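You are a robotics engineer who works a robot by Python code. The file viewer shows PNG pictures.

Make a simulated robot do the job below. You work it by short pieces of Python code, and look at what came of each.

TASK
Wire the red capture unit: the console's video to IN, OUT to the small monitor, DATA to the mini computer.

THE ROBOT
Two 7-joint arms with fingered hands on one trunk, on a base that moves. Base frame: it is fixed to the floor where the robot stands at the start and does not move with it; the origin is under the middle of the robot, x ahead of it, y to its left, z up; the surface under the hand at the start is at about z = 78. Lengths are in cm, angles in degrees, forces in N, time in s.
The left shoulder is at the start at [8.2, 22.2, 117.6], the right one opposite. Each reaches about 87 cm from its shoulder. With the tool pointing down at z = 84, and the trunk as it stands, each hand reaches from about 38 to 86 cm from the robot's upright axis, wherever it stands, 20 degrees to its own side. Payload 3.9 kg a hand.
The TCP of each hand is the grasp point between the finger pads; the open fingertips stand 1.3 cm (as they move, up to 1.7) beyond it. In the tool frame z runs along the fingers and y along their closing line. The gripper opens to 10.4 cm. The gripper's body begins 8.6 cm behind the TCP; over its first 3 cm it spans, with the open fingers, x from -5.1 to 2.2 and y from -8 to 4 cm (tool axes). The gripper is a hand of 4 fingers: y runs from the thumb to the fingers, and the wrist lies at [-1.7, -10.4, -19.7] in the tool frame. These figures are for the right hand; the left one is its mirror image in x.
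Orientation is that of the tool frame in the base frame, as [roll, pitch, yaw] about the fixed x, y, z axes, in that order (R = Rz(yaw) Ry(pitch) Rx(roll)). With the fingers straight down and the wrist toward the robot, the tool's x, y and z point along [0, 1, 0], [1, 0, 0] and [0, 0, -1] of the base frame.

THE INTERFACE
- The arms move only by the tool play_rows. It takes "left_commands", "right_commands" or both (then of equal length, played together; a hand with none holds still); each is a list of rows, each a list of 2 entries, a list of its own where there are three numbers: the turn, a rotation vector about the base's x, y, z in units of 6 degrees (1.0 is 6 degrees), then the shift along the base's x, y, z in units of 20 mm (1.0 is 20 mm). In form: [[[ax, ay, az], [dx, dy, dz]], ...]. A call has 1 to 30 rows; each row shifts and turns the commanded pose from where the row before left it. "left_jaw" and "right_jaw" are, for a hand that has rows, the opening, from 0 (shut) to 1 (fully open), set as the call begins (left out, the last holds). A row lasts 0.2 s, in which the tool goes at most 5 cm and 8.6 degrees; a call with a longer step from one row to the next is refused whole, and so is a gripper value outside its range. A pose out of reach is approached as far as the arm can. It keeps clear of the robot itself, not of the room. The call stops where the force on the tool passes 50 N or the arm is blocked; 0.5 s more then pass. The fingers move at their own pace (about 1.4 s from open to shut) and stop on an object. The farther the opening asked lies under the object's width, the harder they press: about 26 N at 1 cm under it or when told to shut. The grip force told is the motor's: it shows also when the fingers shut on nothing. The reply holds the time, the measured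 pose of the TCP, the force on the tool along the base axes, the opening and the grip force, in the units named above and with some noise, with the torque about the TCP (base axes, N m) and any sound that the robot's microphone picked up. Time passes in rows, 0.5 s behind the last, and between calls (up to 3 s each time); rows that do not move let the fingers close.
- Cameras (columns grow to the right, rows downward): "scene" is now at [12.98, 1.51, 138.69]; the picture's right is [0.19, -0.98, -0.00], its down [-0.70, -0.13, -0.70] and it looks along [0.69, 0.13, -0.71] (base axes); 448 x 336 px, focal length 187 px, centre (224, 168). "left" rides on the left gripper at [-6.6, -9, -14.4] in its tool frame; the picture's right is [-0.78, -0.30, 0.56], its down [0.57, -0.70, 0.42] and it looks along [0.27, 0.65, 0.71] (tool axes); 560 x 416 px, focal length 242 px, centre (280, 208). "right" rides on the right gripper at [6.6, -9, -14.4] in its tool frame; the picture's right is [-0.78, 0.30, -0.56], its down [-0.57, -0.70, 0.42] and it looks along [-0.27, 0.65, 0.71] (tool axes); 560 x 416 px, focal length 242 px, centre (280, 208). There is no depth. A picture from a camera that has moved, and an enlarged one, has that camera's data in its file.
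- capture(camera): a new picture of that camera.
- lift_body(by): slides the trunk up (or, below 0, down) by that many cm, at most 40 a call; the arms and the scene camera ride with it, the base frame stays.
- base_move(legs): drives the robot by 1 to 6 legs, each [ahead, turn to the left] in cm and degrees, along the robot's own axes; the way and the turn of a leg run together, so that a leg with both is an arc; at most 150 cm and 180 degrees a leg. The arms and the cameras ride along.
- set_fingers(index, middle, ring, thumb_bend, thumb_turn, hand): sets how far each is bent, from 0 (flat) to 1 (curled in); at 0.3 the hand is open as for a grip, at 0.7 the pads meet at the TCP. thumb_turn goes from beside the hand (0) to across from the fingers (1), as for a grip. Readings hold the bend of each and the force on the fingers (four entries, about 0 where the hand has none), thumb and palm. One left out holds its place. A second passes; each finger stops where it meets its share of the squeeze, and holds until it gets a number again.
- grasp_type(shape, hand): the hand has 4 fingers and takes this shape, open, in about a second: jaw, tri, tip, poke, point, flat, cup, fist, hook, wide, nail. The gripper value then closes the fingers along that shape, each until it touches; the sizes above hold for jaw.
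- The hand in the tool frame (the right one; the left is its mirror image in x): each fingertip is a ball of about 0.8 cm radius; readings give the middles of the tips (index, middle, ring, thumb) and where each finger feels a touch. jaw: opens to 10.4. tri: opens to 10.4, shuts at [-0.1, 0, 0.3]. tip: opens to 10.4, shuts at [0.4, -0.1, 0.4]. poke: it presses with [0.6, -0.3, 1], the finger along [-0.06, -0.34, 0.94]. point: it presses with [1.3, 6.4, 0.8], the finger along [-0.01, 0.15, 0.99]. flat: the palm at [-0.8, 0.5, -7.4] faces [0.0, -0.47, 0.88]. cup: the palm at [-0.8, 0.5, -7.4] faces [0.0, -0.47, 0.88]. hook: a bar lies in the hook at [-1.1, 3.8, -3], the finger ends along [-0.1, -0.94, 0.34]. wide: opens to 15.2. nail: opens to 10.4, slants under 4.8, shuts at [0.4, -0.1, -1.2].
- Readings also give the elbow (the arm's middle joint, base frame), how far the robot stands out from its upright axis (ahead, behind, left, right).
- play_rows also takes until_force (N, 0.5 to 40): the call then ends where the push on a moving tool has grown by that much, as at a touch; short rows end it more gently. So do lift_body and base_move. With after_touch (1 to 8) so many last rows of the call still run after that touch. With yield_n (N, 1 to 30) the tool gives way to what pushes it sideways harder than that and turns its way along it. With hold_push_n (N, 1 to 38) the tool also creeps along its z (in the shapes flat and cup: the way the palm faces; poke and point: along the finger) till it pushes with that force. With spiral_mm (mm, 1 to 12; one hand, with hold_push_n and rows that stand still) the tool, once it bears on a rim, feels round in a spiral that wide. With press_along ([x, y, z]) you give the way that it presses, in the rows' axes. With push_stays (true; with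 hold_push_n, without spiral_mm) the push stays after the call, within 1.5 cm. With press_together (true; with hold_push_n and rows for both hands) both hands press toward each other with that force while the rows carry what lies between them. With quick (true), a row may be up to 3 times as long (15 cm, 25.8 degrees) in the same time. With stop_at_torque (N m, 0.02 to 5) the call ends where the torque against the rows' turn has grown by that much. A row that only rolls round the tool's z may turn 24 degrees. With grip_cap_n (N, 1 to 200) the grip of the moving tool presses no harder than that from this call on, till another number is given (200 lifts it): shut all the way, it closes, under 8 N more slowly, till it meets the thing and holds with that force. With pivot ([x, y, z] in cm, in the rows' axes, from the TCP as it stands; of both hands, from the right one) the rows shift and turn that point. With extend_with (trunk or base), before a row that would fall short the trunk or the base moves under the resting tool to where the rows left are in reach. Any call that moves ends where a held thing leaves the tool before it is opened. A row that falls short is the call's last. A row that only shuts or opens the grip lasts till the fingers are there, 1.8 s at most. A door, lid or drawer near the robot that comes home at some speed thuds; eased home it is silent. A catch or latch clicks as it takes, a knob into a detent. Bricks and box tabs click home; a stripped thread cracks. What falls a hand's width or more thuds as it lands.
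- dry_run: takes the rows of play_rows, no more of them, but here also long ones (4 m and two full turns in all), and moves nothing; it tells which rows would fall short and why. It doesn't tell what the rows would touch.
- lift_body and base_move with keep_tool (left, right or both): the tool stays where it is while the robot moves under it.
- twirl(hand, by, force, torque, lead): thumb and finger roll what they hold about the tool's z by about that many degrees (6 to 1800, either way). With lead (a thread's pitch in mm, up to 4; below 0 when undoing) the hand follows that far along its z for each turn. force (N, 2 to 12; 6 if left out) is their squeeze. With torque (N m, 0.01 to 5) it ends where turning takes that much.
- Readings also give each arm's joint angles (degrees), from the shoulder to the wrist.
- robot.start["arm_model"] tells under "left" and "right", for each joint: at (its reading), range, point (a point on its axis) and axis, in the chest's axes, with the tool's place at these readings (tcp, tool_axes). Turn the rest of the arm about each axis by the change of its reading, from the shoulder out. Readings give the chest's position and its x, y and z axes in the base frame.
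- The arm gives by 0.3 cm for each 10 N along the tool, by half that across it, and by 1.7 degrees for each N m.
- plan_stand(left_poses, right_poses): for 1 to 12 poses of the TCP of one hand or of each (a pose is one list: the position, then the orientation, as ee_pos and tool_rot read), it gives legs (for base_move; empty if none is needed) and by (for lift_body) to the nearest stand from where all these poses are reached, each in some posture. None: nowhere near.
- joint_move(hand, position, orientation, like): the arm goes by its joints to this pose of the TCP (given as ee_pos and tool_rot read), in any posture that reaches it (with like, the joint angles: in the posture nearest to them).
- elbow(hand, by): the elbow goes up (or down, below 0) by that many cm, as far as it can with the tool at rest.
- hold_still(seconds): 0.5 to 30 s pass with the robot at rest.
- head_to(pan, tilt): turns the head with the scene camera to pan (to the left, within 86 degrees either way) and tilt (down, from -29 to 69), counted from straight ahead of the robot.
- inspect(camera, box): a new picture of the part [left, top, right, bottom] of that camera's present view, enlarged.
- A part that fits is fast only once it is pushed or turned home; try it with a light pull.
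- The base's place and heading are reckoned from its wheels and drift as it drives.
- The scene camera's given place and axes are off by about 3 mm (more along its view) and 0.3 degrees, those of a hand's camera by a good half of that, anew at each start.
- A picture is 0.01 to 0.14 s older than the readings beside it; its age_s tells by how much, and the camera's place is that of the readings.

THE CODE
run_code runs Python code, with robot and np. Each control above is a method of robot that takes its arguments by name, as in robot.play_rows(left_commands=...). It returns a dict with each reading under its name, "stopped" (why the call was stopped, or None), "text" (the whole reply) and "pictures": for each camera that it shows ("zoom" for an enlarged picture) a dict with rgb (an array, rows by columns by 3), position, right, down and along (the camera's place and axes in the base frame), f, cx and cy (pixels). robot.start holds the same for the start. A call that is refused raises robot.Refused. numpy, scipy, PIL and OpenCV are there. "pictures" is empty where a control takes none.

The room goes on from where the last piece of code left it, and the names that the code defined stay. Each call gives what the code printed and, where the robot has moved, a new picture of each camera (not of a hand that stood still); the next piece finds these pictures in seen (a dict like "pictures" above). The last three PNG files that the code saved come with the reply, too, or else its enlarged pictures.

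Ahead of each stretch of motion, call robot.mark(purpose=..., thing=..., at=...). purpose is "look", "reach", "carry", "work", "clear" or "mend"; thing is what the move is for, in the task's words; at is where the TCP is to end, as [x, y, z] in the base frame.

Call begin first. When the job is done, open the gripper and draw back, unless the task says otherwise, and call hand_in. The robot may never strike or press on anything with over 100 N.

Request:
begin()

```text
The code runs in /workdir/runs/start0.
time: 0.0
left_ee_pos: [56.53, 25.29, 106.96]
left_tool_rot: [-180.0, 0.0, 90.0]
left_force: [0.9, -1.2, 0.5]
left_wrist_torque: [0.01, 0.01, 0.03]
left_width: 10.35
left_gripper_force: 0.0
left_shape: jaw
left_bend: [0.3, 0.3, 0.3, 0.3, 0.98]
left_finger forces: [0.1, 0.1, 0.0, 0.0, 0.1, 0.0]
left_fingertips: [[-1.2, 5.85, 0.3], [1.13, 5.98, 0.38], [3.48, 5.99, -0.04], [-0.02, -6.02, 0.11]]
left_joint angles: [34.4, 28.0, -2.0, 120.5, 26.5, -113.1, 24.6]
left_elbow: [26.8, 33.43, 98.19]
right_ee_pos: [51.99, -31.2, 113.01]
right_tool_rot: [179.9, 0.0, 90.0]
right_force: [0.5, 1.3, 0.5]
right_wrist_torque: [-0.01, 0.02, 0.03]
right_width: 10.36
right_gripper_force: 0.0
right_shape: jaw
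right_bend: [0.3, 0.3, 0.3, 0.3, 0.98]
right_finger forces: [0.1, 0.0, 0.0, 0.0, 0.0, 0.0]
right_fingertips: [[1.21, 5.84, 0.32], [-1.08, 6.02, 0.38], [-3.43, 5.93, 0.04], [0.03, -6.01, 0.09]]
right_joint angles: [25.6, 84.0, 0.6, 127.8, 75.6, -86.3, 44.8]
right_elbow: [15.38, -50.42, 116.67]
trunk travel left (down, up): [-62.5, 31.5]
robot x, y, heading: [0.49, -0.18, 0.1]
stands out: [64.3, 23.5, 40.7, 57.6]
chest position: [0.07, 0.04, 117.22]
chest axes: [[1.0, 0.0, -0.0002], [0.0, 1.0, 0.0], [0.0002, 0.0, 1.0]]
head pan, tilt: [10.8, 45.4]
at 0 s; pictures: scene, right, left
```

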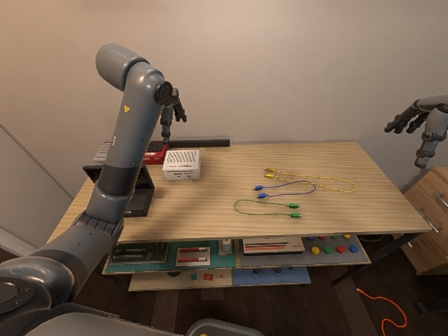

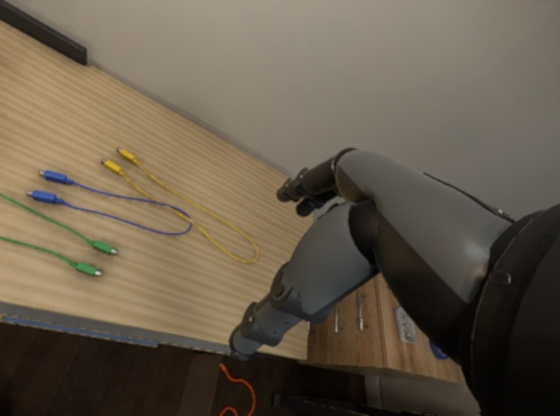

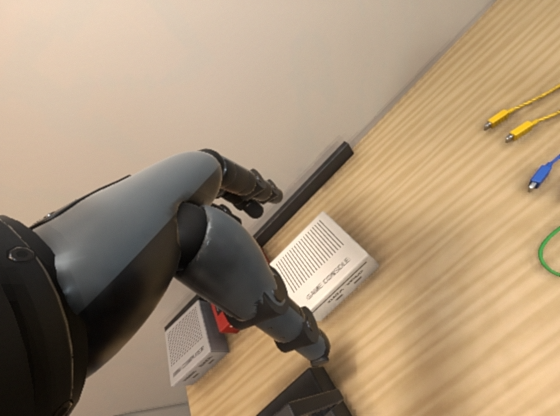

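```python
import numpy as np, json
from PIL import Image
print(robot.start.keys())
print(robot.start['arm_model'])
for k,v in robot.start['pictures'].items():
    print(k,{a:b for a,b in v.items() if a!='rgb'})
r=robot.inspect(camera='scene',box=[70,120,220,232])
r=robot.inspect(camera='scene',box=[220,150,370,240])
r=robot.inspect(camera='left',box=[150,190,400,410])
```

```text
dict_keys(['stopped', 'text', 'time', 'left_ee_pos', 'left_tool_rot', 'left_force', 'left_wrist_torque', 'left_width', 'left_gripper_force', 'left_shape', 'left_bend', 'left_finger forces', 'left_fingertips', 'left_joint angles', 'left_elbow', 'right_ee_pos', 'right_tool_rot', 'right_force', 'right_wrist_torque', 'right_width', 'right_gripper_force', 'right_shape', 'right_bend', 'right_finger forces', 'right_fingertips', 'right_joint angles', 'right_elbow', 'trunk travel left (down, up)', 'robot x, y, heading', 'stands out', 'chest position', 'chest axes', 'head pan, tilt', 'pictures', 'arm_model'])
{'left': {'at': [34.41, 27.98, -1.99, 120.54, 26.54, -113.14, 24.62], 'range': [[-66.0, 170.0], [-23.0, 147.0], [-147.0, 147.0], [2.0, 144.0], [-164.0, 164.0], [-115.0, 115.0], [-172.0, 172.0]], 'point': [[6.98, 15.36, 0.01], [8.14, 22.2, 0.35], [12.96, 25.83, -5.89], [26.66, 33.71, -18.87], [34.04, 30.31, -11.01], [46.08, 27.03, 9.46], [49.39, 27.03, 5.07]], 'axis': [[0.0001, -0.9554, -0.2955], [0.8249, -0.167, 0.54], [-0.5552, -0.4183, 0.7188], [0.0771, -0.8865, -0.4563], [-0.4311, 0.3831, -0.817], [-0.3327, -0.9091, -0.2507], [-0.6018, 0.0001, 0.7986]], 'slides': [False, False, False, False, False, False, False], 'tcp': [56.53, 25.34, -10.19], 'tool_axes': [[0.0, 1.0, -0.0001], [1.0, 0.0, 0.0], [0.0, -0.0001, -1.0]]}, 'right': {'at': [25.62, 84.03, 0.55, 127.85, 75.61, -86.29, 44.81], 'range': [[-66.0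, 170.0], [-23.0, 147.0], [-147.0, 147.0], [2.0, 144.0], [-164.0, 164.0], [-115.0, 115.0], [-172.0, 172.0]], 'point': [[6.98, -15.35, 0.01], [7.87, -22.24, 0.2], [9.34, -30.77, -0.38], [15.46, -50.29, -0.48], [24.09, -44.7, 4.22], [41.57, -32.78, 15.51], [44.88, -32.78, 11.11]], 'axis': [[-0.0001, -0.9553, 0.2956], [-0.9016, -0.1278, -0.4133], [0.1701, -0.9832, -0.0669], [-0.4064, -0.1319, 0.9041], [0.6045, 0.7032, 0.3743], [0.5626, -0.7095, 0.4243], [0.6019, -0.0002, -0.7986]], 'slides': [False, False, False, False, False, False, False], 'tcp': [52.01, -31.1, -4.15], 'tool_axes': [[0.0002, 1.0, -0.0001], [1.0, -0.0002, 0.0001], [0.0001, -0.0001, -1.0]]}}
scene {'position': array([ 12.98,   1.51, 138.69]), 'right': array([ 1.876e-01, -9.822e-01, -1.000e-04]), 'down': array([-0.6991, -0.1335, -0.7025]), 'along': array([ 0.69  ,  0.1318, -0.7117]), 'f': 187.2, 'cx': 224.0, 'cy': 168.0, 'age_s': 0.045}
right {'position': array([ 43.11, -24.47, 127.47]), 'right': array([ 0.2955, -0.7764,  0.5566]), 'down': array([-0.7025, -0.5715, -0.4242]), 'along': array([ 0.6475, -0.2657, -0.7143]), 'f': 242.1, 'cx': 280.0, 'cy': 208.0, 'age_s': 0.04}
left {'position': array([ 47.56,  18.76, 121.37]), 'right': array([-0.2976, -0.7758, -0.5563]), 'down': array([-0.702 ,  0.5728, -0.4233]), 'along': array([ 0.6471,  0.2646, -0.715 ]), 'f': 242.1, 'cx': 280.0, 'cy': 208.0, 'age_s': 0.033}
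at 0 s; pictures: 002_zoom.png, 003_zoom.png, 004_zoom.png
```

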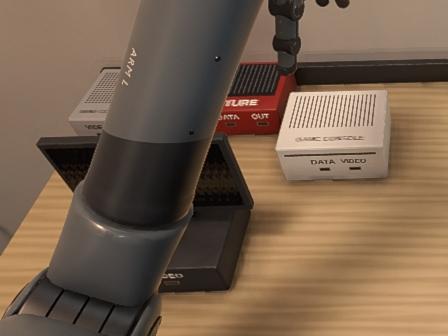

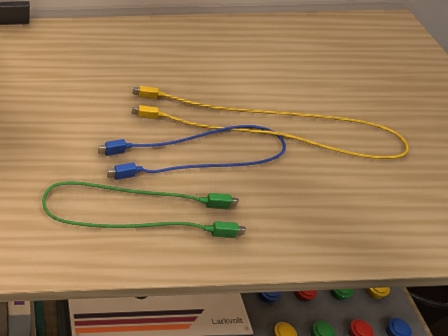

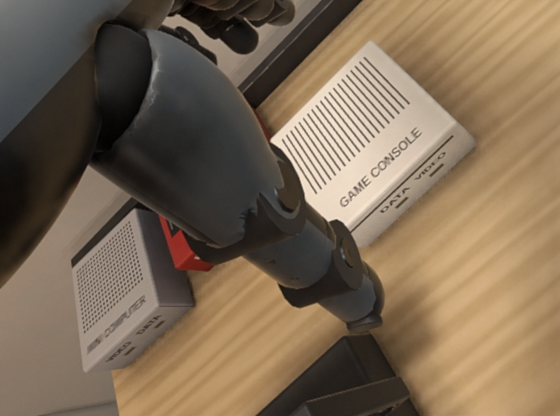

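```python
r=robot.inspect(camera='right',box=[10,130,170,290])
r=robot.inspect(camera='left',box=[460,90,560,210])
r=robot.inspect(camera='scene',box=[135,140,205,192])
```

```text
at 0 s; pictures: 005_zoom.png, 006_zoom.png, 007_zoom.png
```

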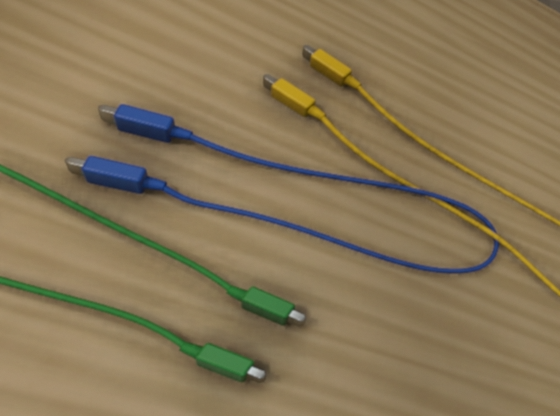

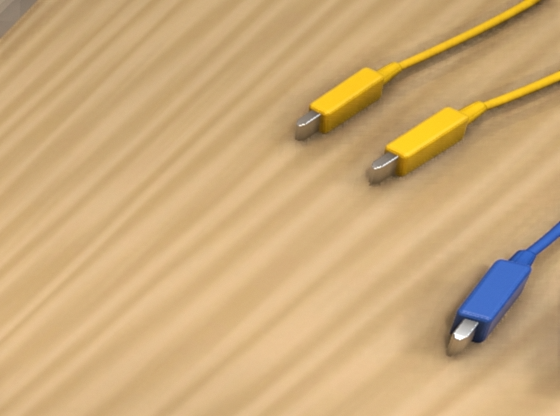

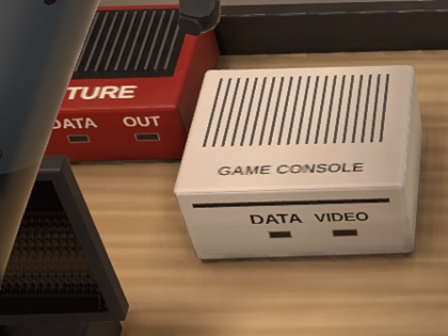

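```python
from scipy.spatial.transform import Rotation as Rot
np.set_printoptions(precision=2,suppress=True,linewidth=160)
def ray(p,u,v):
    d=p['along']+p['right']*(u-p['cx'])/p['f']+p['down']*(v-p['cy'])/p['f']
    return np.array(p['position'],float),d/np.linalg.norm(d)
def onz(p,u,v,z):
    o,d=ray(p,u,v); return o+d*(z-o[2])/d[2]
def proj(p,X):
    q=np.array(X,float)-p['position']; w=q@p['along']
    return np.array([p['cx']+p['f']*(q@p['right'])/w,p['cy']+p['f']*(q@p['down'])/w])
def tri(*obs):
    A=np.zeros((3,3));b=np.zeros(3);R=[]
    for p,u,v in obs:
        o,d=ray(p,u,v);M=np.eye(3)-np.outer(d,d);A+=M;b+=M@o;R.append((o,M))
    X=np.linalg.solve(A,b)
    return X,[round(float(np.linalg.norm(M@(X-o))),2) for o,M in R]
def zoom(cam,box):
    return robot.inspect(camera=cam,box=[int(b) for b in box])['pictures']['zoom']
P0=robot.start['pictures']
s=P0['scene']
for n,(u,v) in dict(consBL=(166,180),consBR=(199.5,179.5),mon=(147,217),tabFR=(432,231),tabFL=(50,245),tabBR=(358,142),y1=(270,171),y2=(270,176),b1=(258,188),b2=(262,196),g1=(293,205),g2=(295,215)).items():
    print(n,onz(s,u,v,78))
z1=zoom('scene',[245,160,305,205])
z2=zoom('scene',[265,190,321,232])
z3=zoom('scene',[75,135,165,220])
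print({a:b for a,b in z1.items() if a!='rgb'})
```

```text
consBL [60.06 35.8  78.  ]
consBR [63.03 21.78 78.  ]
mon [42.11 35.45 78.  ]
tabFR [ 55.43 -62.78  78.  ]
tabFL [26.81 61.55 78.  ]
tabBR [104.02 -53.11  78.  ]
y1 [73.83 -7.87 78.  ]
y2 [70.76 -7.92 78.  ]
b1 [63.07 -3.18 78.  ]
b2 [59.31 -4.99 78.  ]
g1 [ 57.29 -16.8   78.  ]
g2 [ 53.   -17.23  78.  ]
{'position': array([ 12.98,   1.51, 138.69]), 'right': array([ 0.19, -0.98, -0.  ]), 'down': array([-0.7 , -0.13, -0.7 ]), 'along': array([ 0.69,  0.13, -0.71]), 'f': 1397.9, 'cx': -156.8, 'cy': 59.7, 'age_s': 0.045}
at 0 s; pictures: 008_zoom.png, 009_zoom.png, 010_zoom.png
```

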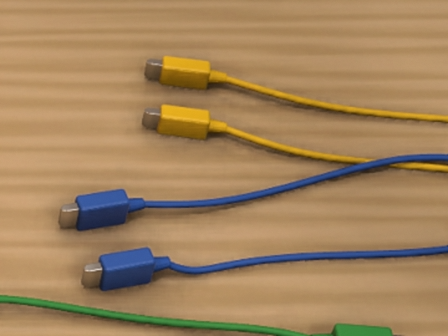

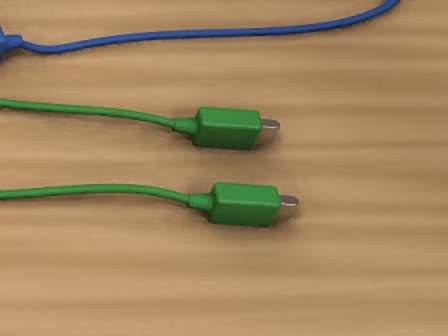

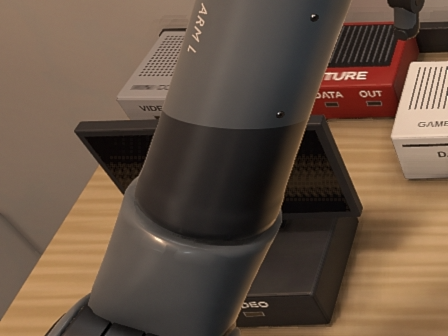

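```python
from PIL import ImageDraw
def save(p,name,scale=2,marks=None):
    im=Image.fromarray(np.asarray(p['rgb']).astype(np.uint8))
    im=im.resize((int(im.width*scale),int(im.height*scale)),Image.BICUBIC)
    if marks is not None:
        d=ImageDraw.Draw(im)
        for X in marks:
            u,v=proj(p,X)*scale
            d.ellipse([u-2,v-2,u+2,v+2],outline=(255,0,255))
    im.save(name)
za=zoom('scene',[258,163,286,184])
zb=zoom('scene',[248,180,276,201])
zc=zoom('scene',[280,199,308,220])
save(za,'a.png');save(zb,'b.png');save(zc,'c.png')
```

```text
at 0 s; pictures: a.png, b.png, c.png
```

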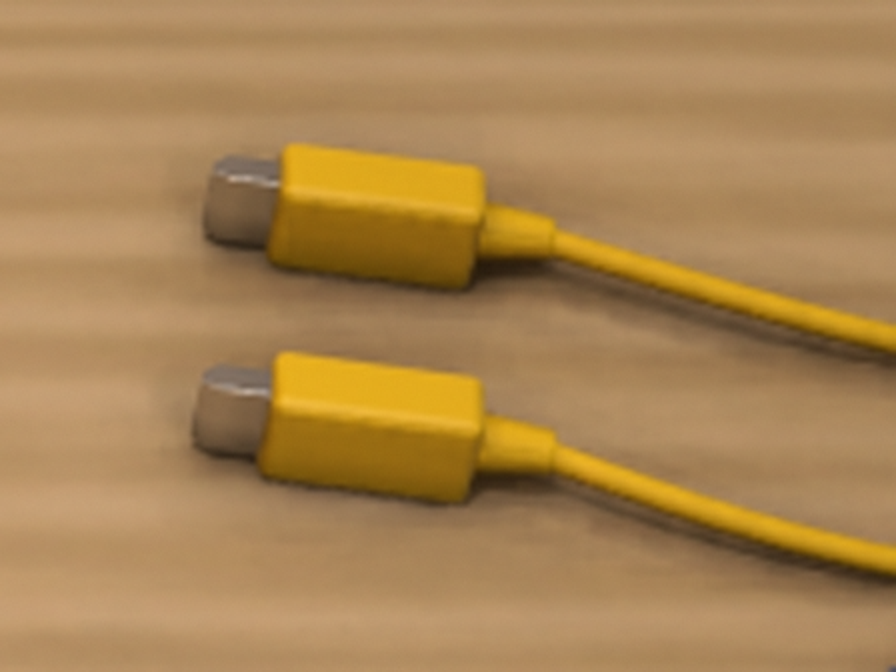

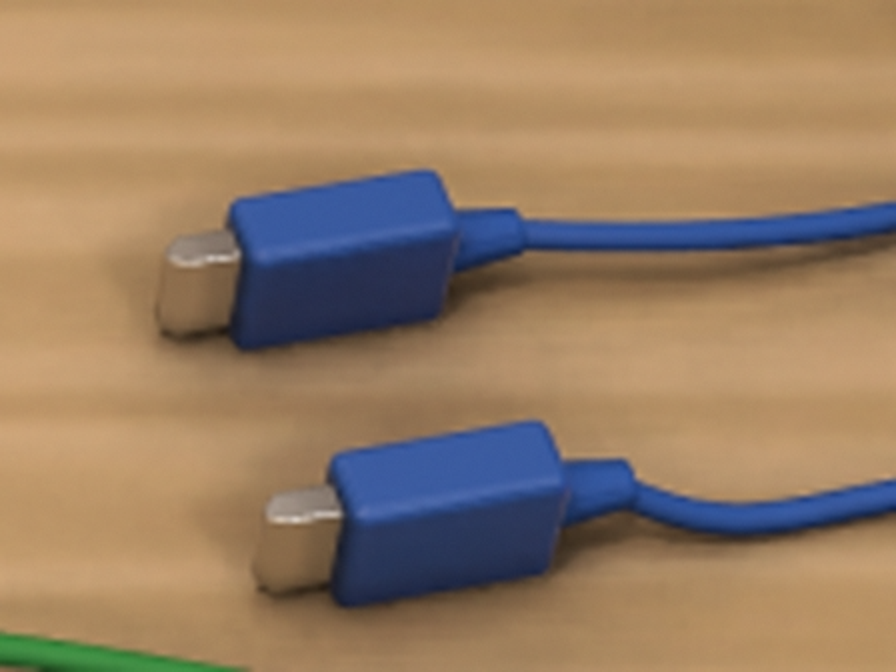

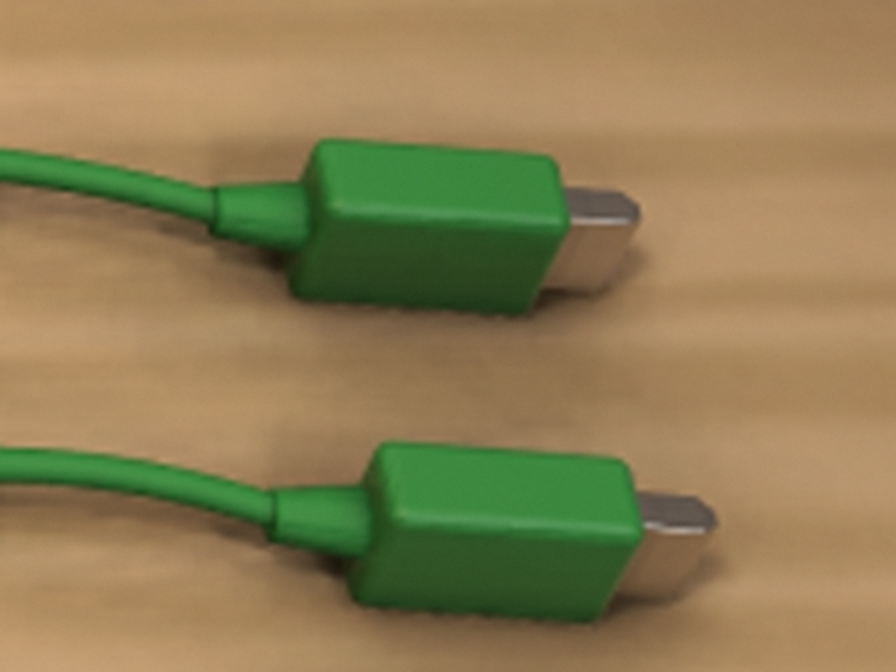

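```python
za=zoom('scene',[158,144,206,184])
zb=zoom('left',[285,225,385,325])
zc=zoom('left',[160,290,250,390])
save(za,'a.png');save(zb,'b.png');save(zc,'c.png')
print(za['rgb'].shape,zb['rgb'].shape,zc['rgb'].shape)
```

```text
(336, 448, 3) (416, 560, 3) (416, 560, 3)
at 0 s; pictures: a.png, b.png, c.png
```

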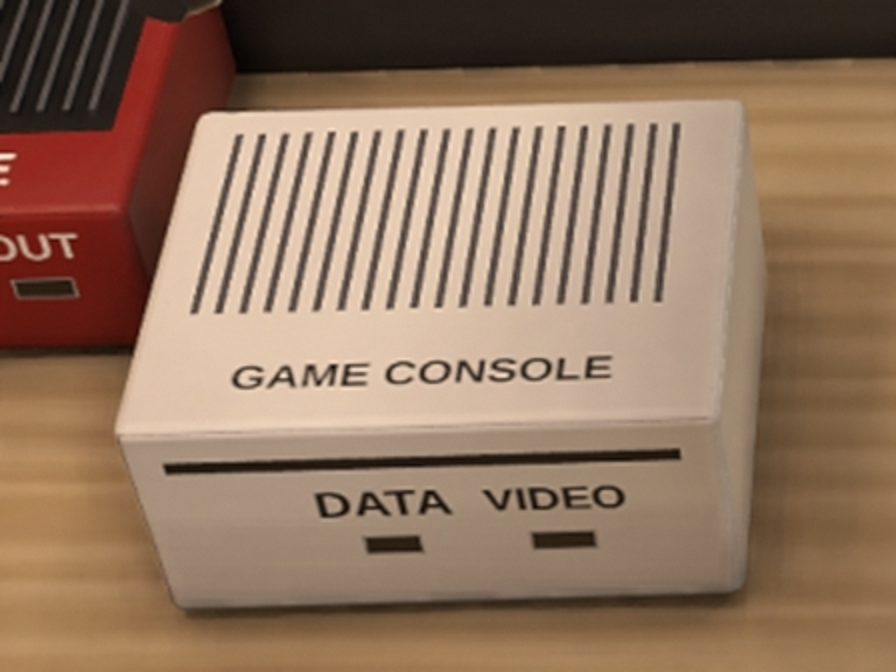

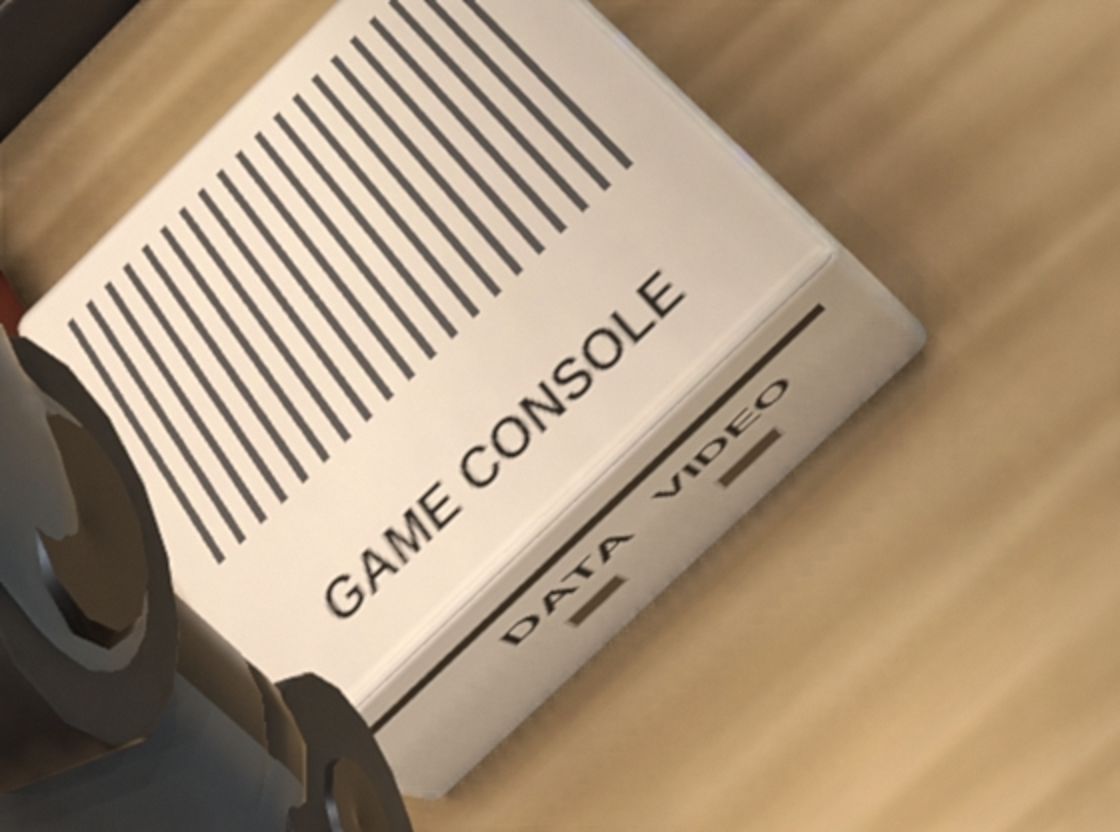

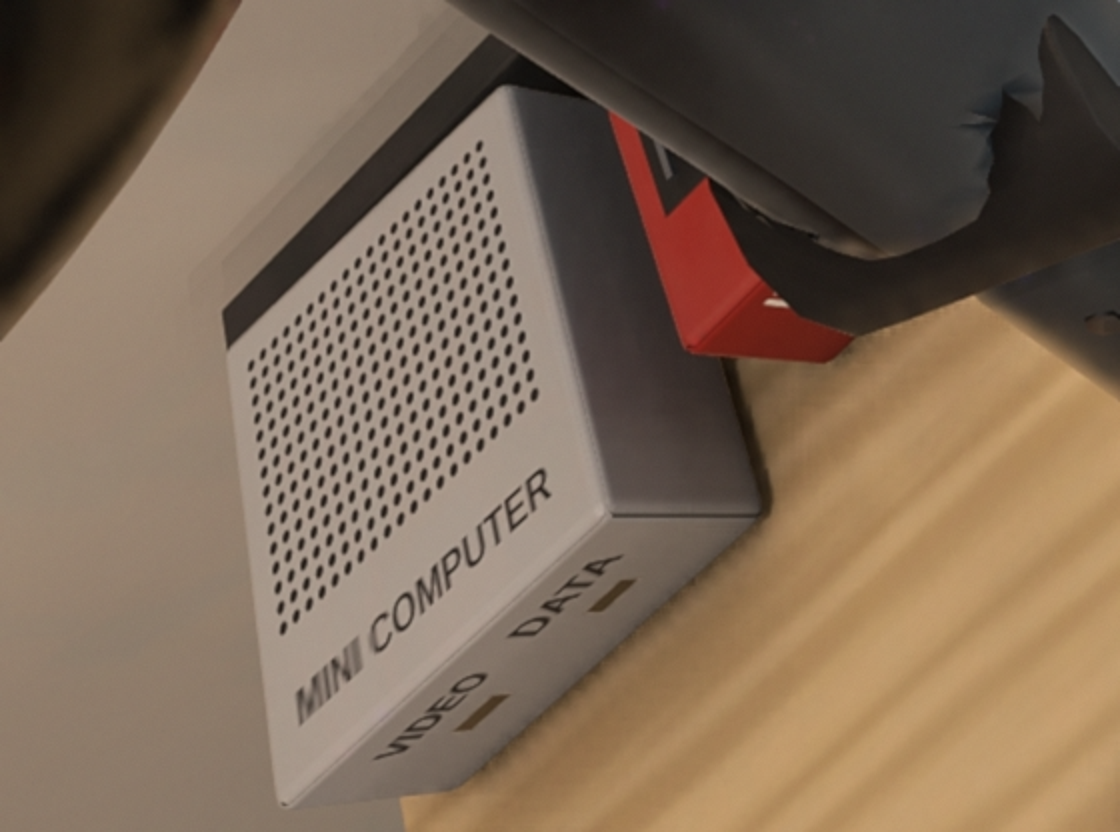

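```python
def T2(*obs,sc=2): return tri(*[(p,u/sc,v/sc) for p,u,v in obs])
for n,a,b in [('VIDEO',(564,540),(750,457)),('DATA',(394,544),(598,602)),('BR',(745,592),(927,345)),('TR',(720,420),(836,252)),('BL',(178,610),(440,800)),('slitR',(681,454),(823,308)),('grillR',(659,301),(630,166)),('grillL',(194,314),(221,561)),('grillBL',(240,135),(71,321))]:
    print(n,T2((za,*a),(zb,*b)))
zs=zoom('scene',[248,180,276,201]); zl=zoom('left',[522,158,560,198]); zr=zoom('right',[20,160,80,210])
save(zl,'a.png');save(zr,'b.png')
zg=zoom('right',[65,232,125,282]);save(zg,'c.png')
```

```text
VIDEO (array([61.17, 25.78, 81.27]), [0.3, 0.3])
DATA (array([60.1 , 29.74, 81.51]), [0.3, 0.3])
BR (array([62.25, 21.84, 78.86]), [0.44, 0.44])
TR (array([62.38, 21.85, 84.94]), [0.38, 0.38])
BL (array([58.87, 35.31, 79.3 ]), [0.27, 0.27])
slitR (array([61.9 , 22.71, 84.12]), [0.33, 0.33])
grillR (array([65.71, 24.28, 85.35]), [0.32, 0.32])
grillL (array([62.9 , 35.11, 85.78]), [0.28, 0.28])
grillBL (array([69.21, 36.46, 85.97]), [0.27, 0.27])
at 0 s; pictures: a.png, b.png, c.png
```

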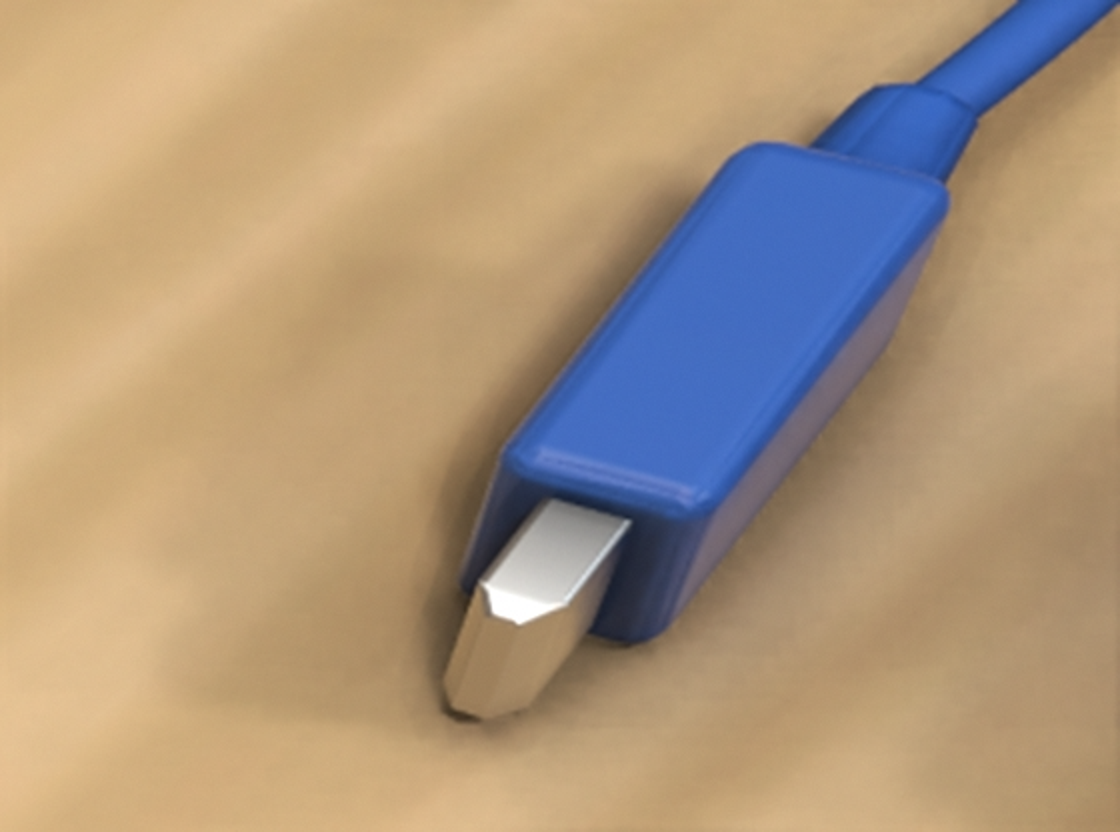

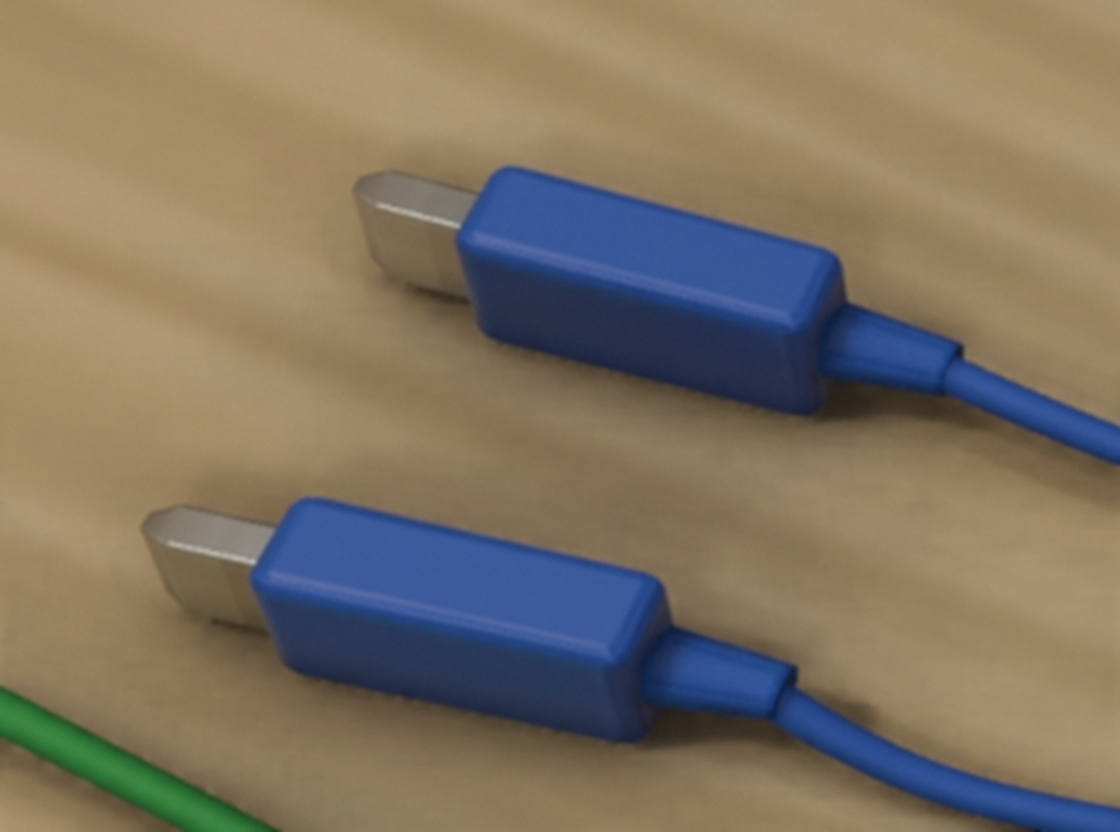

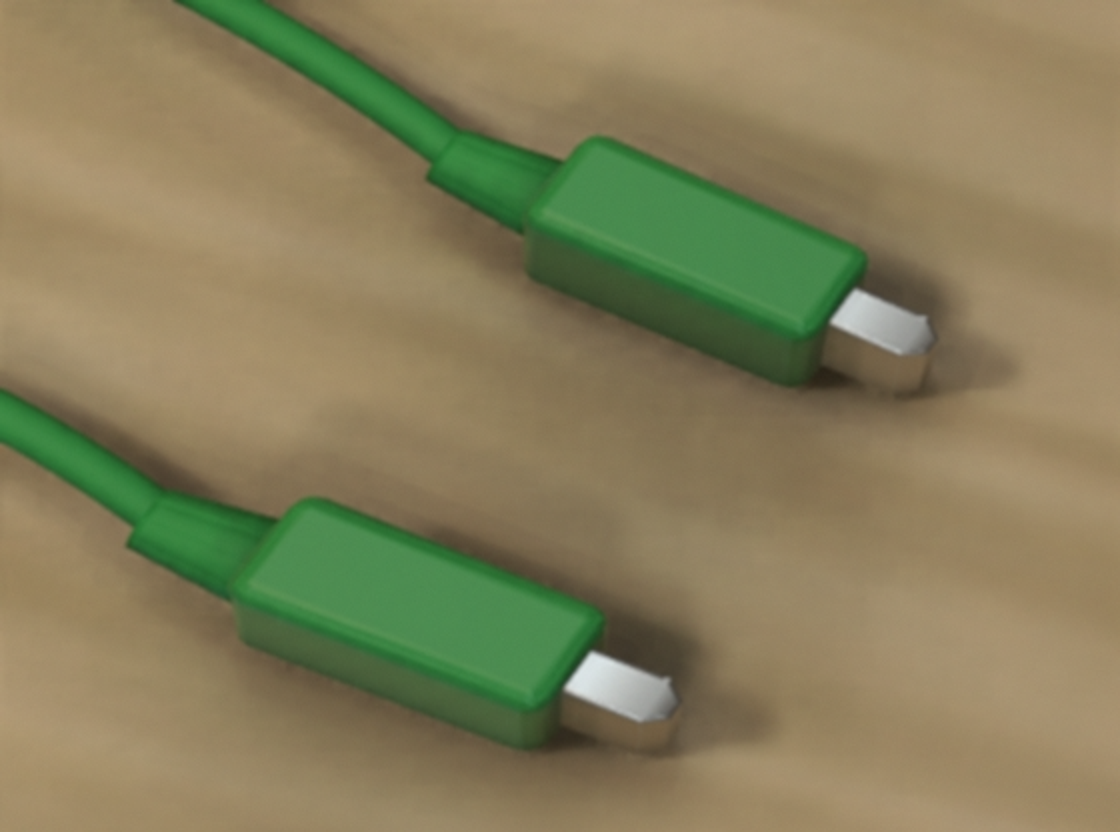

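```python
zc=zoom('scene',[228,150,364,232])
save(zc,'a.png',2.5)
zx=zoom('right',[115,190,175,240]);save(zx,'b.png')
zm=zoom('left',[250,345,370,416]);save(zm,'c.png')
```

```text
at 0 s; pictures: a.png, b.png, c.png
```

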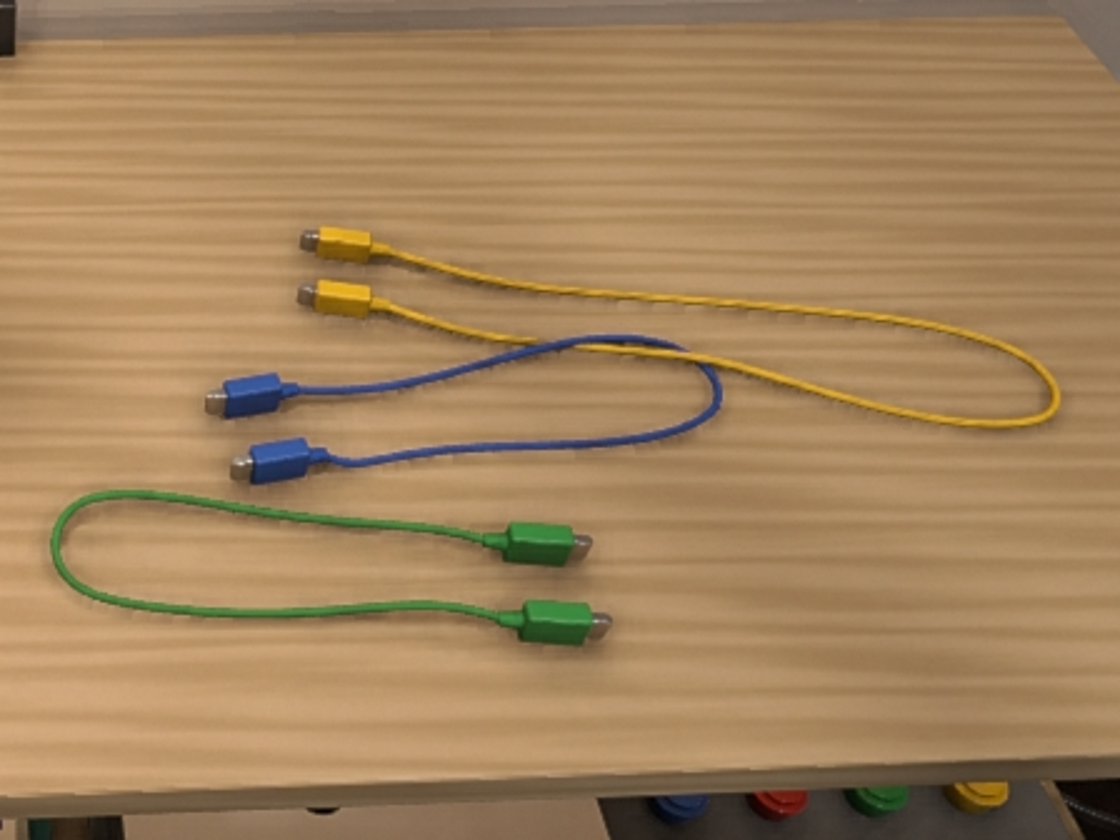

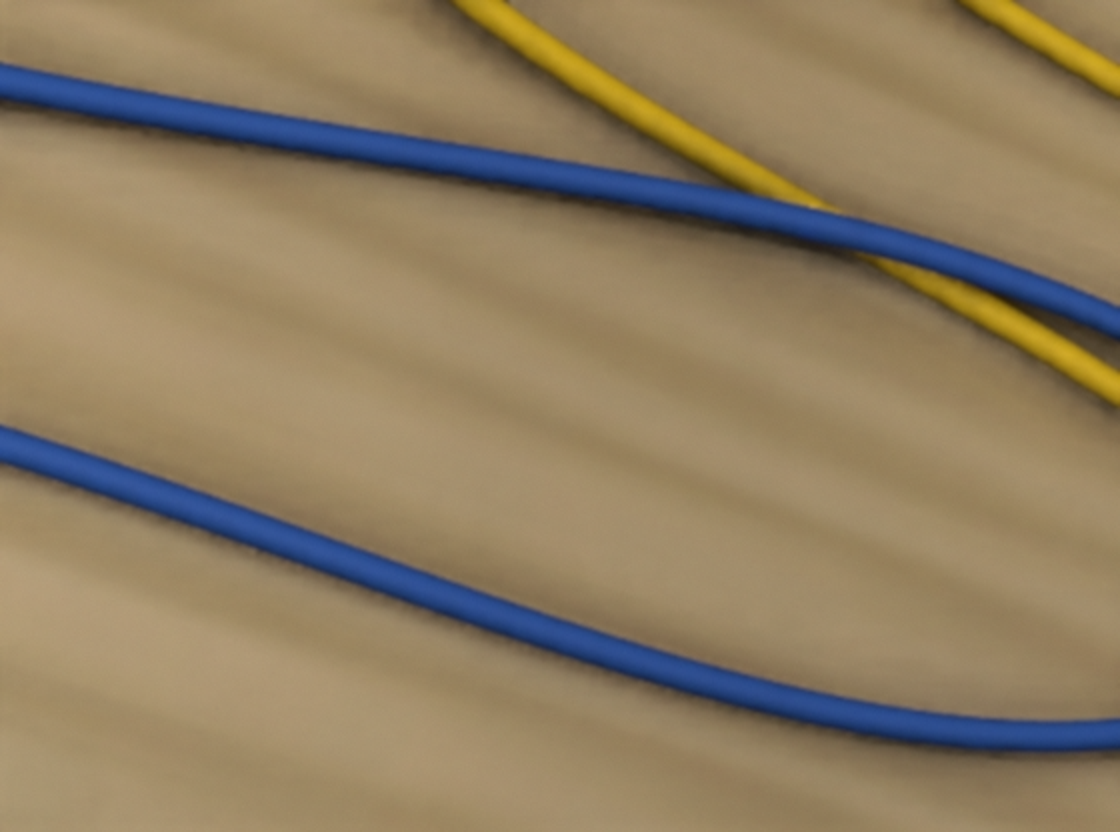

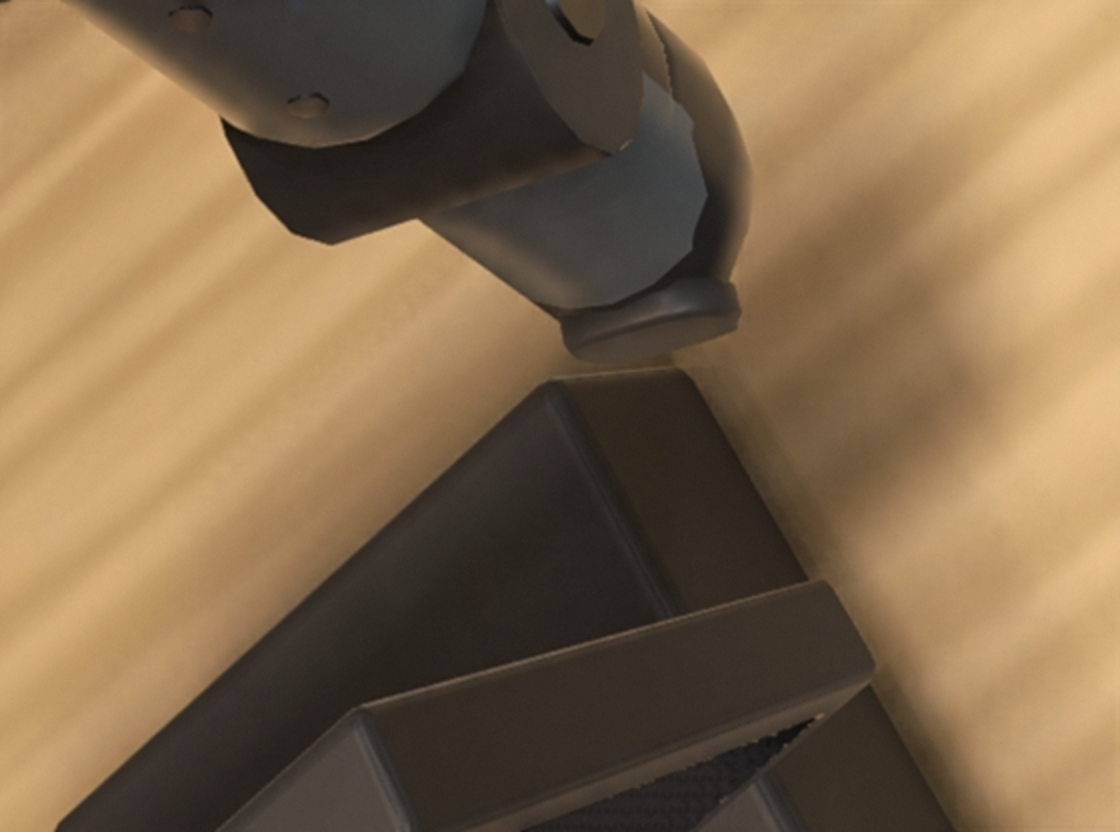

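```python
def plen(p,pts,sc,z=79):
    X=np.array([onz(p,u/sc,v/sc,z) for u,v in pts]); return np.linalg.norm(np.diff(X,axis=0),axis=1).sum()
print('green',plen(zc,[(485,541),(420,528),(300,517),(200,500),(130,493),(85,502),(60,525),(55,555),(75,585),(130,605),(250,613),(350,609),(440,604),(500,618)],2.5))
print('blue',plen(zc,[(300,390),(380,387),(470,366),(560,344),(620,338),(680,352),(712,375),(718,400),(690,425),(620,441),(480,448),(400,457),(350,463),(328,456)],2.5))
print('yellow',plen(zc,[(390,249),(460,272),(530,287),(700,300),(900,319),(990,341),(1040,370),(1057,398),(1040,418),(990,424),(900,412),(800,385),(700,358),(570,346),(480,335),(390,306)],2.5))
# blue plug 1 top face corners in scene (zs), left (zl), right (zr)
C={'tipfar':((232,200),(500,455),(503,165)),'tipnear':((240,258),(706,505),(460,238)),'backfar':((437,170),(760,142),(838,255)),'backnear':((452,226),(948,190),(798,325))}
for k,(a,b,c) in C.items():
    print(k,T2((zs,*a),(zl,*b),(zr,*c)),T2((zl,*b),(zr,*c)))
print('bot',T2((zs,238,350),(zl,650,645),(zr,484,336)))
TH=np.radians(13.0)
U=np.array([np.cos(TH),np.sin(TH),0]);V=np.array([-np.sin(TH),np.cos(TH),0]);Z=np.array([0,0,1.])
def uv(X): return np.array([X@U,X@V,X[2]])
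for n,(u,v,z) in dict(monFR=(330,325,78.6),monBR=(360,222,78.6),monport=(254,314,81),top1=(325,122,95),top2=(76,128,95),OUT=(375,103,81),DATA=(333,106,81)).items():
    print(n,uv(onz(z3,u,v,z)))
print(T2((z3,2*328,2*116),(zm,355,710)))
```

```text
green 42.2267476270882
blue 44.093674486552814
yellow 67.81761886469019
tipfar (array([61.88, -1.63, 80.07]), [0.29, 0.36, 0.17]) (array([61.87, -1.48, 79.89]), [0.23, 0.23])
tipnear (array([60.96, -1.93, 80.11]), [0.16, 0.34, 0.21]) (array([60.96, -1.86, 79.98]), [0.26, 0.26])
backfar (array([62.81, -4.11, 80.1 ]), [0.3, 0.39, 0.19]) (array([62.81, -3.96, 79.92]), [0.25, 0.25])
backnear (array([61.95, -4.4 , 80.09]), [0.25, 0.38, 0.21]) (array([61.95, -4.28, 79.93]), [0.27, 0.27])
bot (array([60.94, -2.  , 78.29]), [0.27, 0.38, 0.2])
monFR [48.56 24.85 78.6 ]
monBR [60.25 24.74 78.6 ]
monport [48.49 30.75 81.  ]
top1 [58.06 22.86 95.  ]
top2 [58.14 43.39 95.  ]
OUT [75.39 25.76 81.  ]
DATA [75.07 30.41 81.  ]
(array([49.12, 33.18, 98.53]), [0.39, 0.39])
at 0 s; pictures: none, as the robot has not moved
```

```python
zb=zoom('scene',[120,225,330,336]);save(zb,'a.png',2)
AM=robot.start['arm_model']
from scipy.optimize import least_squares
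def fk(hand,q):
    m=AM[hand]; R=np.eye(3); t=np.zeros(3); pts=[]
    for a0,p,ax,qi in zip(m['at'],m['point'],m['axis'],q):
        p=np.array(p);ax=np.array(ax)/np.linalg.norm(ax)
        pts.append(R@p+t)
        Ri=Rot.from_rotvec(ax*np.radians(qi-a0)).as_matrix()
        t=t+R@(p-Ri@p); R=R@Ri
    return R@np.array(m['tcp'])+t, R@np.array(m['tool_axes']).T, np.array(pts)
def ik(hand,pos,Rm,stand,q0=None,n=6):
    # stand: x,y,heading,chest z ; returns best solution with margin to limits
    Rb=Rot.from_euler('z',stand[2],degrees=True).as_matrix(); o=np.array([stand[0],stand[1],stand[3]])
    pc=Rb.T@(np.array(pos)-o); Rc=Rb.T@Rm
    rg=np.array(AM[hand]['range']); mid=rg.mean(1); half=(rg[:,1]-rg[:,0])/2
    def f(q):
        p,R,_=fk(hand,q)
        return np.r_[(p-pc),30*Rot.from_matrix(R@Rc.T).as_rotvec(),0.15*((q-mid)/half)**3]
    best=None; rs=np.random.RandomState(0)
    for i in range(n):
        qq=np.array(q0 if q0 is not None else AM[hand]['at'],float) if i==0 else np.clip(np.array(AM[hand]['at'])+rs.randn(7)*35,rg[:,0]+1,rg[:,1]-1)
        qq=np.clip(qq,rg[:,0]+.5,rg[:,1]-.5)
        s=least_squares(f,qq,bounds=(rg[:,0],rg[:,1]),max_nfev=60)
        if best is None or s.cost<best.cost-1e-4: best=s
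    q=best.x; e=np.linalg.norm(best.fun[:6]); mar=np.minimum(q-rg[:,0],rg[:,1]-q).min()
    pts=fk(hand,q)[2]@Rb.T+o
    return q,e,mar,pts
def toolR(hand,head,pitch=0,cfg='B'):
    # plug tip points along heading 'head' (deg, base frame); pitch>0: fingers lean toward the tip
    d=np.array([np.cos(np.radians(head)),np.sin(np.radians(head)),0]); p=np.radians(pitch)
    z=-Z*np.cos(p)+d*np.sin(p); f=d*np.cos(p)+Z*np.sin(p)
    s=(-1 if hand=='right' else 1)*(1 if cfg=='B' else -1)
    x=s*f; return np.c_[x,np.cross(z,x),z]
def W(u,v,z): return u*U+v*V+z*Z
for u,v in [(432,231),(115,243),(112,270),(370,262),(130,290),(310,285)]: print(uv(onz(s,u,v,78.2)))
```

```text
[ 39.79 -73.4   78.2 ]
[39.74 33.02 78.2 ]
[31.63 30.93 78.2 ]
[ 30.89 -46.48  78.2 ]
[26.31 24.03 78.2 ]
[ 25.6  -26.09  78.2 ]
at 0 s; pictures: a.png
```

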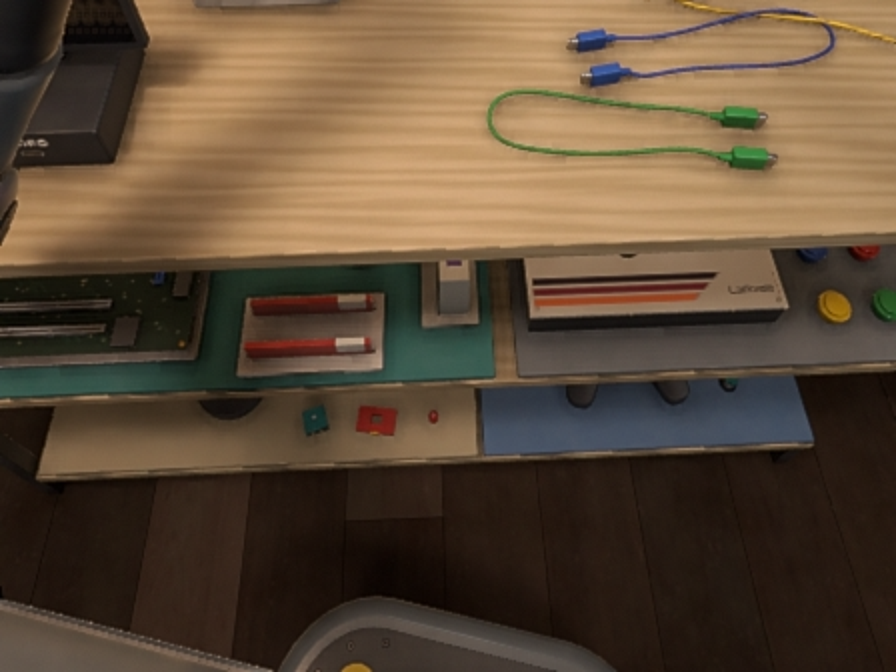

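```python
for u,v in [(380,598),(560,642),(620,672),(280,672)]: print(onz(zb,u/2,v/2,25),onz(zb,u/2,v/2,35))
PI=0
def poses(pi):
  return dict(
 gpick=('right',np.array([56.,-16.5,79.5]),toolR('right',-80,pi)),
 gpick2=('right',np.array([52.,-17,79.5]),toolR('right',-80,pi)),
 cons=('right',W(63.5,11.3,81.3),toolR('right',13,pi)),
 IN=('right',W(73.5,35,81.3),toolR('right',13,pi)),
 OUT=('right',W(73.5,25.8,81.3),toolR('right',13,pi)),
 bpick=('left',np.array([61.,-3,79.5]),toolR('left',112,pi)),
 mon=('left',W(46,30.8,81.3),toolR('left',13,pi)),
 ypick=('left',np.array([69.5,-8,79.5]),toolR('left',97,pi)),
 mini=('left',W(68,46.5,81.3),toolR('left',13,pi)))
import time;t0=time.time()
for (u,v,h,cz) in [(10,3,0,117),(10,3,15,117),(10,3,25,117),(10,3,-20,117),(10,10,0,117),(10,10,15,117),(10,10,15,124),(10,10,-20,124)]:
    b=W(u,v,0);out=[]
    for k,(hand,p,R) in poses(10).items():
        q,e,m,pts=ik(hand,p,R,(b[0],b[1],13+h,cz),n=2)
        out.append(f"{k}:{'ok' if e<0.15 else 'X%.1f'%e}/{m:.0f}")
    print((u,v,h,cz),' '.join(out))
print(time.time()-t0)
```

```text
[22.99 10.66 25.  ] [22.11  9.86 35.  ]
[23.02 -9.37 25.  ] [22.14 -8.41 35.  ]
[ 21.79 -15.83  25.  ] [ 21.02 -14.3   35.  ]
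[15.03 19.59 25.  ] [14.85 18.   35.  ]
(10, 3, 0, 117) gpick:ok/8 gpick2:ok/3 cons:ok/47 IN:X5.3/4 OUT:X0.8/10 bpick:ok/18 mon:ok/11 ypick:X0.3/0 mini:ok/34
(10, 3, 15, 117) gpick:ok/5 gpick2:ok/1 cons:ok/32 IN:X0.3/17 OUT:ok/44 bpick:X1.1/0 mon:ok/18 ypick:X6.2/0 mini:ok/30
(10, 3, 25, 117) gpick:ok/5 gpick2:ok/2 cons:ok/25 IN:ok/44 OUT:ok/61 bpick:X5.1/0 mon:ok/25 ypick:X10.4/0 mini:X2.3/19
(10, 3, -20, 117) gpick:ok/19 gpick2:ok/13 cons:ok/28 IN:X12.5/0 OUT:X7.5/0 bpick:ok/26 mon:ok/5 ypick:ok/34 mini:ok/33
(10, 10, 0, 117) gpick:ok/14 gpick2:ok/10 cons:ok/40 IN:X1.8/8 OUT:ok/31 bpick:X0.4/0 mon:ok/5 ypick:X5.3/0 mini:ok/41
(10, 10, 15, 117) gpick:ok/14 gpick2:ok/10 cons:ok/27 IN:ok/40 OUT:ok/55 bpick:X6.4/0 mon:ok/14 ypick:X11.4/0 mini:ok/38
(10, 10, 15, 124) gpick:ok/24 gpick2:ok/21 cons:ok/35 IN:ok/32 OUT:ok/49 bpick:X8.2/0 mon:ok/22 ypick:X13.4/0 mini:ok/39
(10, 10, -20, 124) gpick:ok/33 gpick2:ok/27 cons:ok/33 IN:X10.5/0 OUT:X6.3/0 bpick:ok/24 mon:ok/7 ypick:X0.5/1 mini:ok/39
23.32156729698181
at 0 s; pictures: none, as the robot has not moved
```

```python
save(zoom('scene',[0,130,180,336]),'a.png',2)
save(zoom('left',[0,250,280,416]),'b.png',1.5)
def poses(pi):
  return dict(
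 gpick2=('right',np.array([52.,-17,79.5]),toolR('right',-80,pi)),
 cons=('right',W(63.5,11.3,81.3),toolR('right',13,pi)),
 IN=('right',W(73.5,35,81.3),toolR('right',13,pi)),
 bpick=('right',np.array([61.,-3,79.5]),toolR('right',112,pi)),
 mon=('right',W(46,30.8,81.3),toolR('right',13,pi)),
 ypick=('right',np.array([69.5,-8,79.5]),toolR('right',97,pi)),
 mini=('right',W(68,46.5,81.3),toolR('right',13,pi)))
for (u,v,h,cz) in [(10,3,25,124),(10,8,20,124),(10,8,30,124),(10,8,30,130),(11,12,25,126)]:
    b=W(u,v,0);out=[]
    for k,(hand,p,R) in poses(10).items():
        q,e,m,pts=ik(hand,p,R,(b[0],b[1],13+h,cz),n=4)
        out.append(f"{k}:{'ok' if e<0.15 else 'X%.1f'%e}/{m:.0f}")
        if v==8 and cz==130: print(k,q.round(),uv(pts[3]),uv(pts[5]))
    print((u,v,h,cz),' '.join(out))
```

```text
(10, 3, 25, 124) gpick2:ok/13 cons:ok/33 IN:ok/36 bpick:ok/24 mon:ok/38 ypick:ok/18 mini:X2.6/15
(10, 8, 20, 124) gpick2:ok/19 cons:ok/33 IN:ok/38 bpick:ok/18 mon:ok/33 ypick:ok/12 mini:X1.1/14
(10, 8, 30, 124) gpick2:ok/10 cons:ok/26 IN:ok/58 bpick:ok/17 mon:ok/27 ypick:ok/11 mini:ok/38
gpick2 [-24. 100. -73. 113. -44. -51. 157.] [ 39.3  -34.17 132.43] [ 36.51 -25.96  99.15]
cons [  8.  62. -45. 109.  55. -32. -25.] [ 44.14 -26.16 115.05] [ 61.75   0.86 100.95]
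IN [ 52.  27. -68.  57.  74. -31. -31.] [ 52.45  -1.25 115.28] [ 71.75  24.56 100.95]
bpick [  11.   78.  -49.   91.  103.  -82. -158.] [ 45.76 -28.92 122.38] [ 69.35 -16.75  99.15]
mon [ 15.  32. -64. 107.  10. -49.  11.] [ 41.24 -14.1  105.23] [ 44.25  20.36 100.95]
ypick [  16.   69.  -41.   61.  105.  -91. -166.] [ 47.   -26.21 119.04] [ 76.12 -26.27  99.15]
mini [ 64.  -0. -75.  23.  88. -28. -38.] [ 45.92  12.29 117.36] [ 66.22  36.03 100.96]
(10, 8, 30, 130) gpick2:ok/15 cons:ok/35 IN:ok/50 bpick:ok/14 mon:ok/37 ypick:ok/6 mini:ok/21
(11, 12, 25, 126) gpick2:ok/10 cons:ok/28 IN:ok/53 bpick:ok/12 mon:ok/27 ypick:ok/5 mini:ok/36
at 0 s; pictures: a.png, b.png
```

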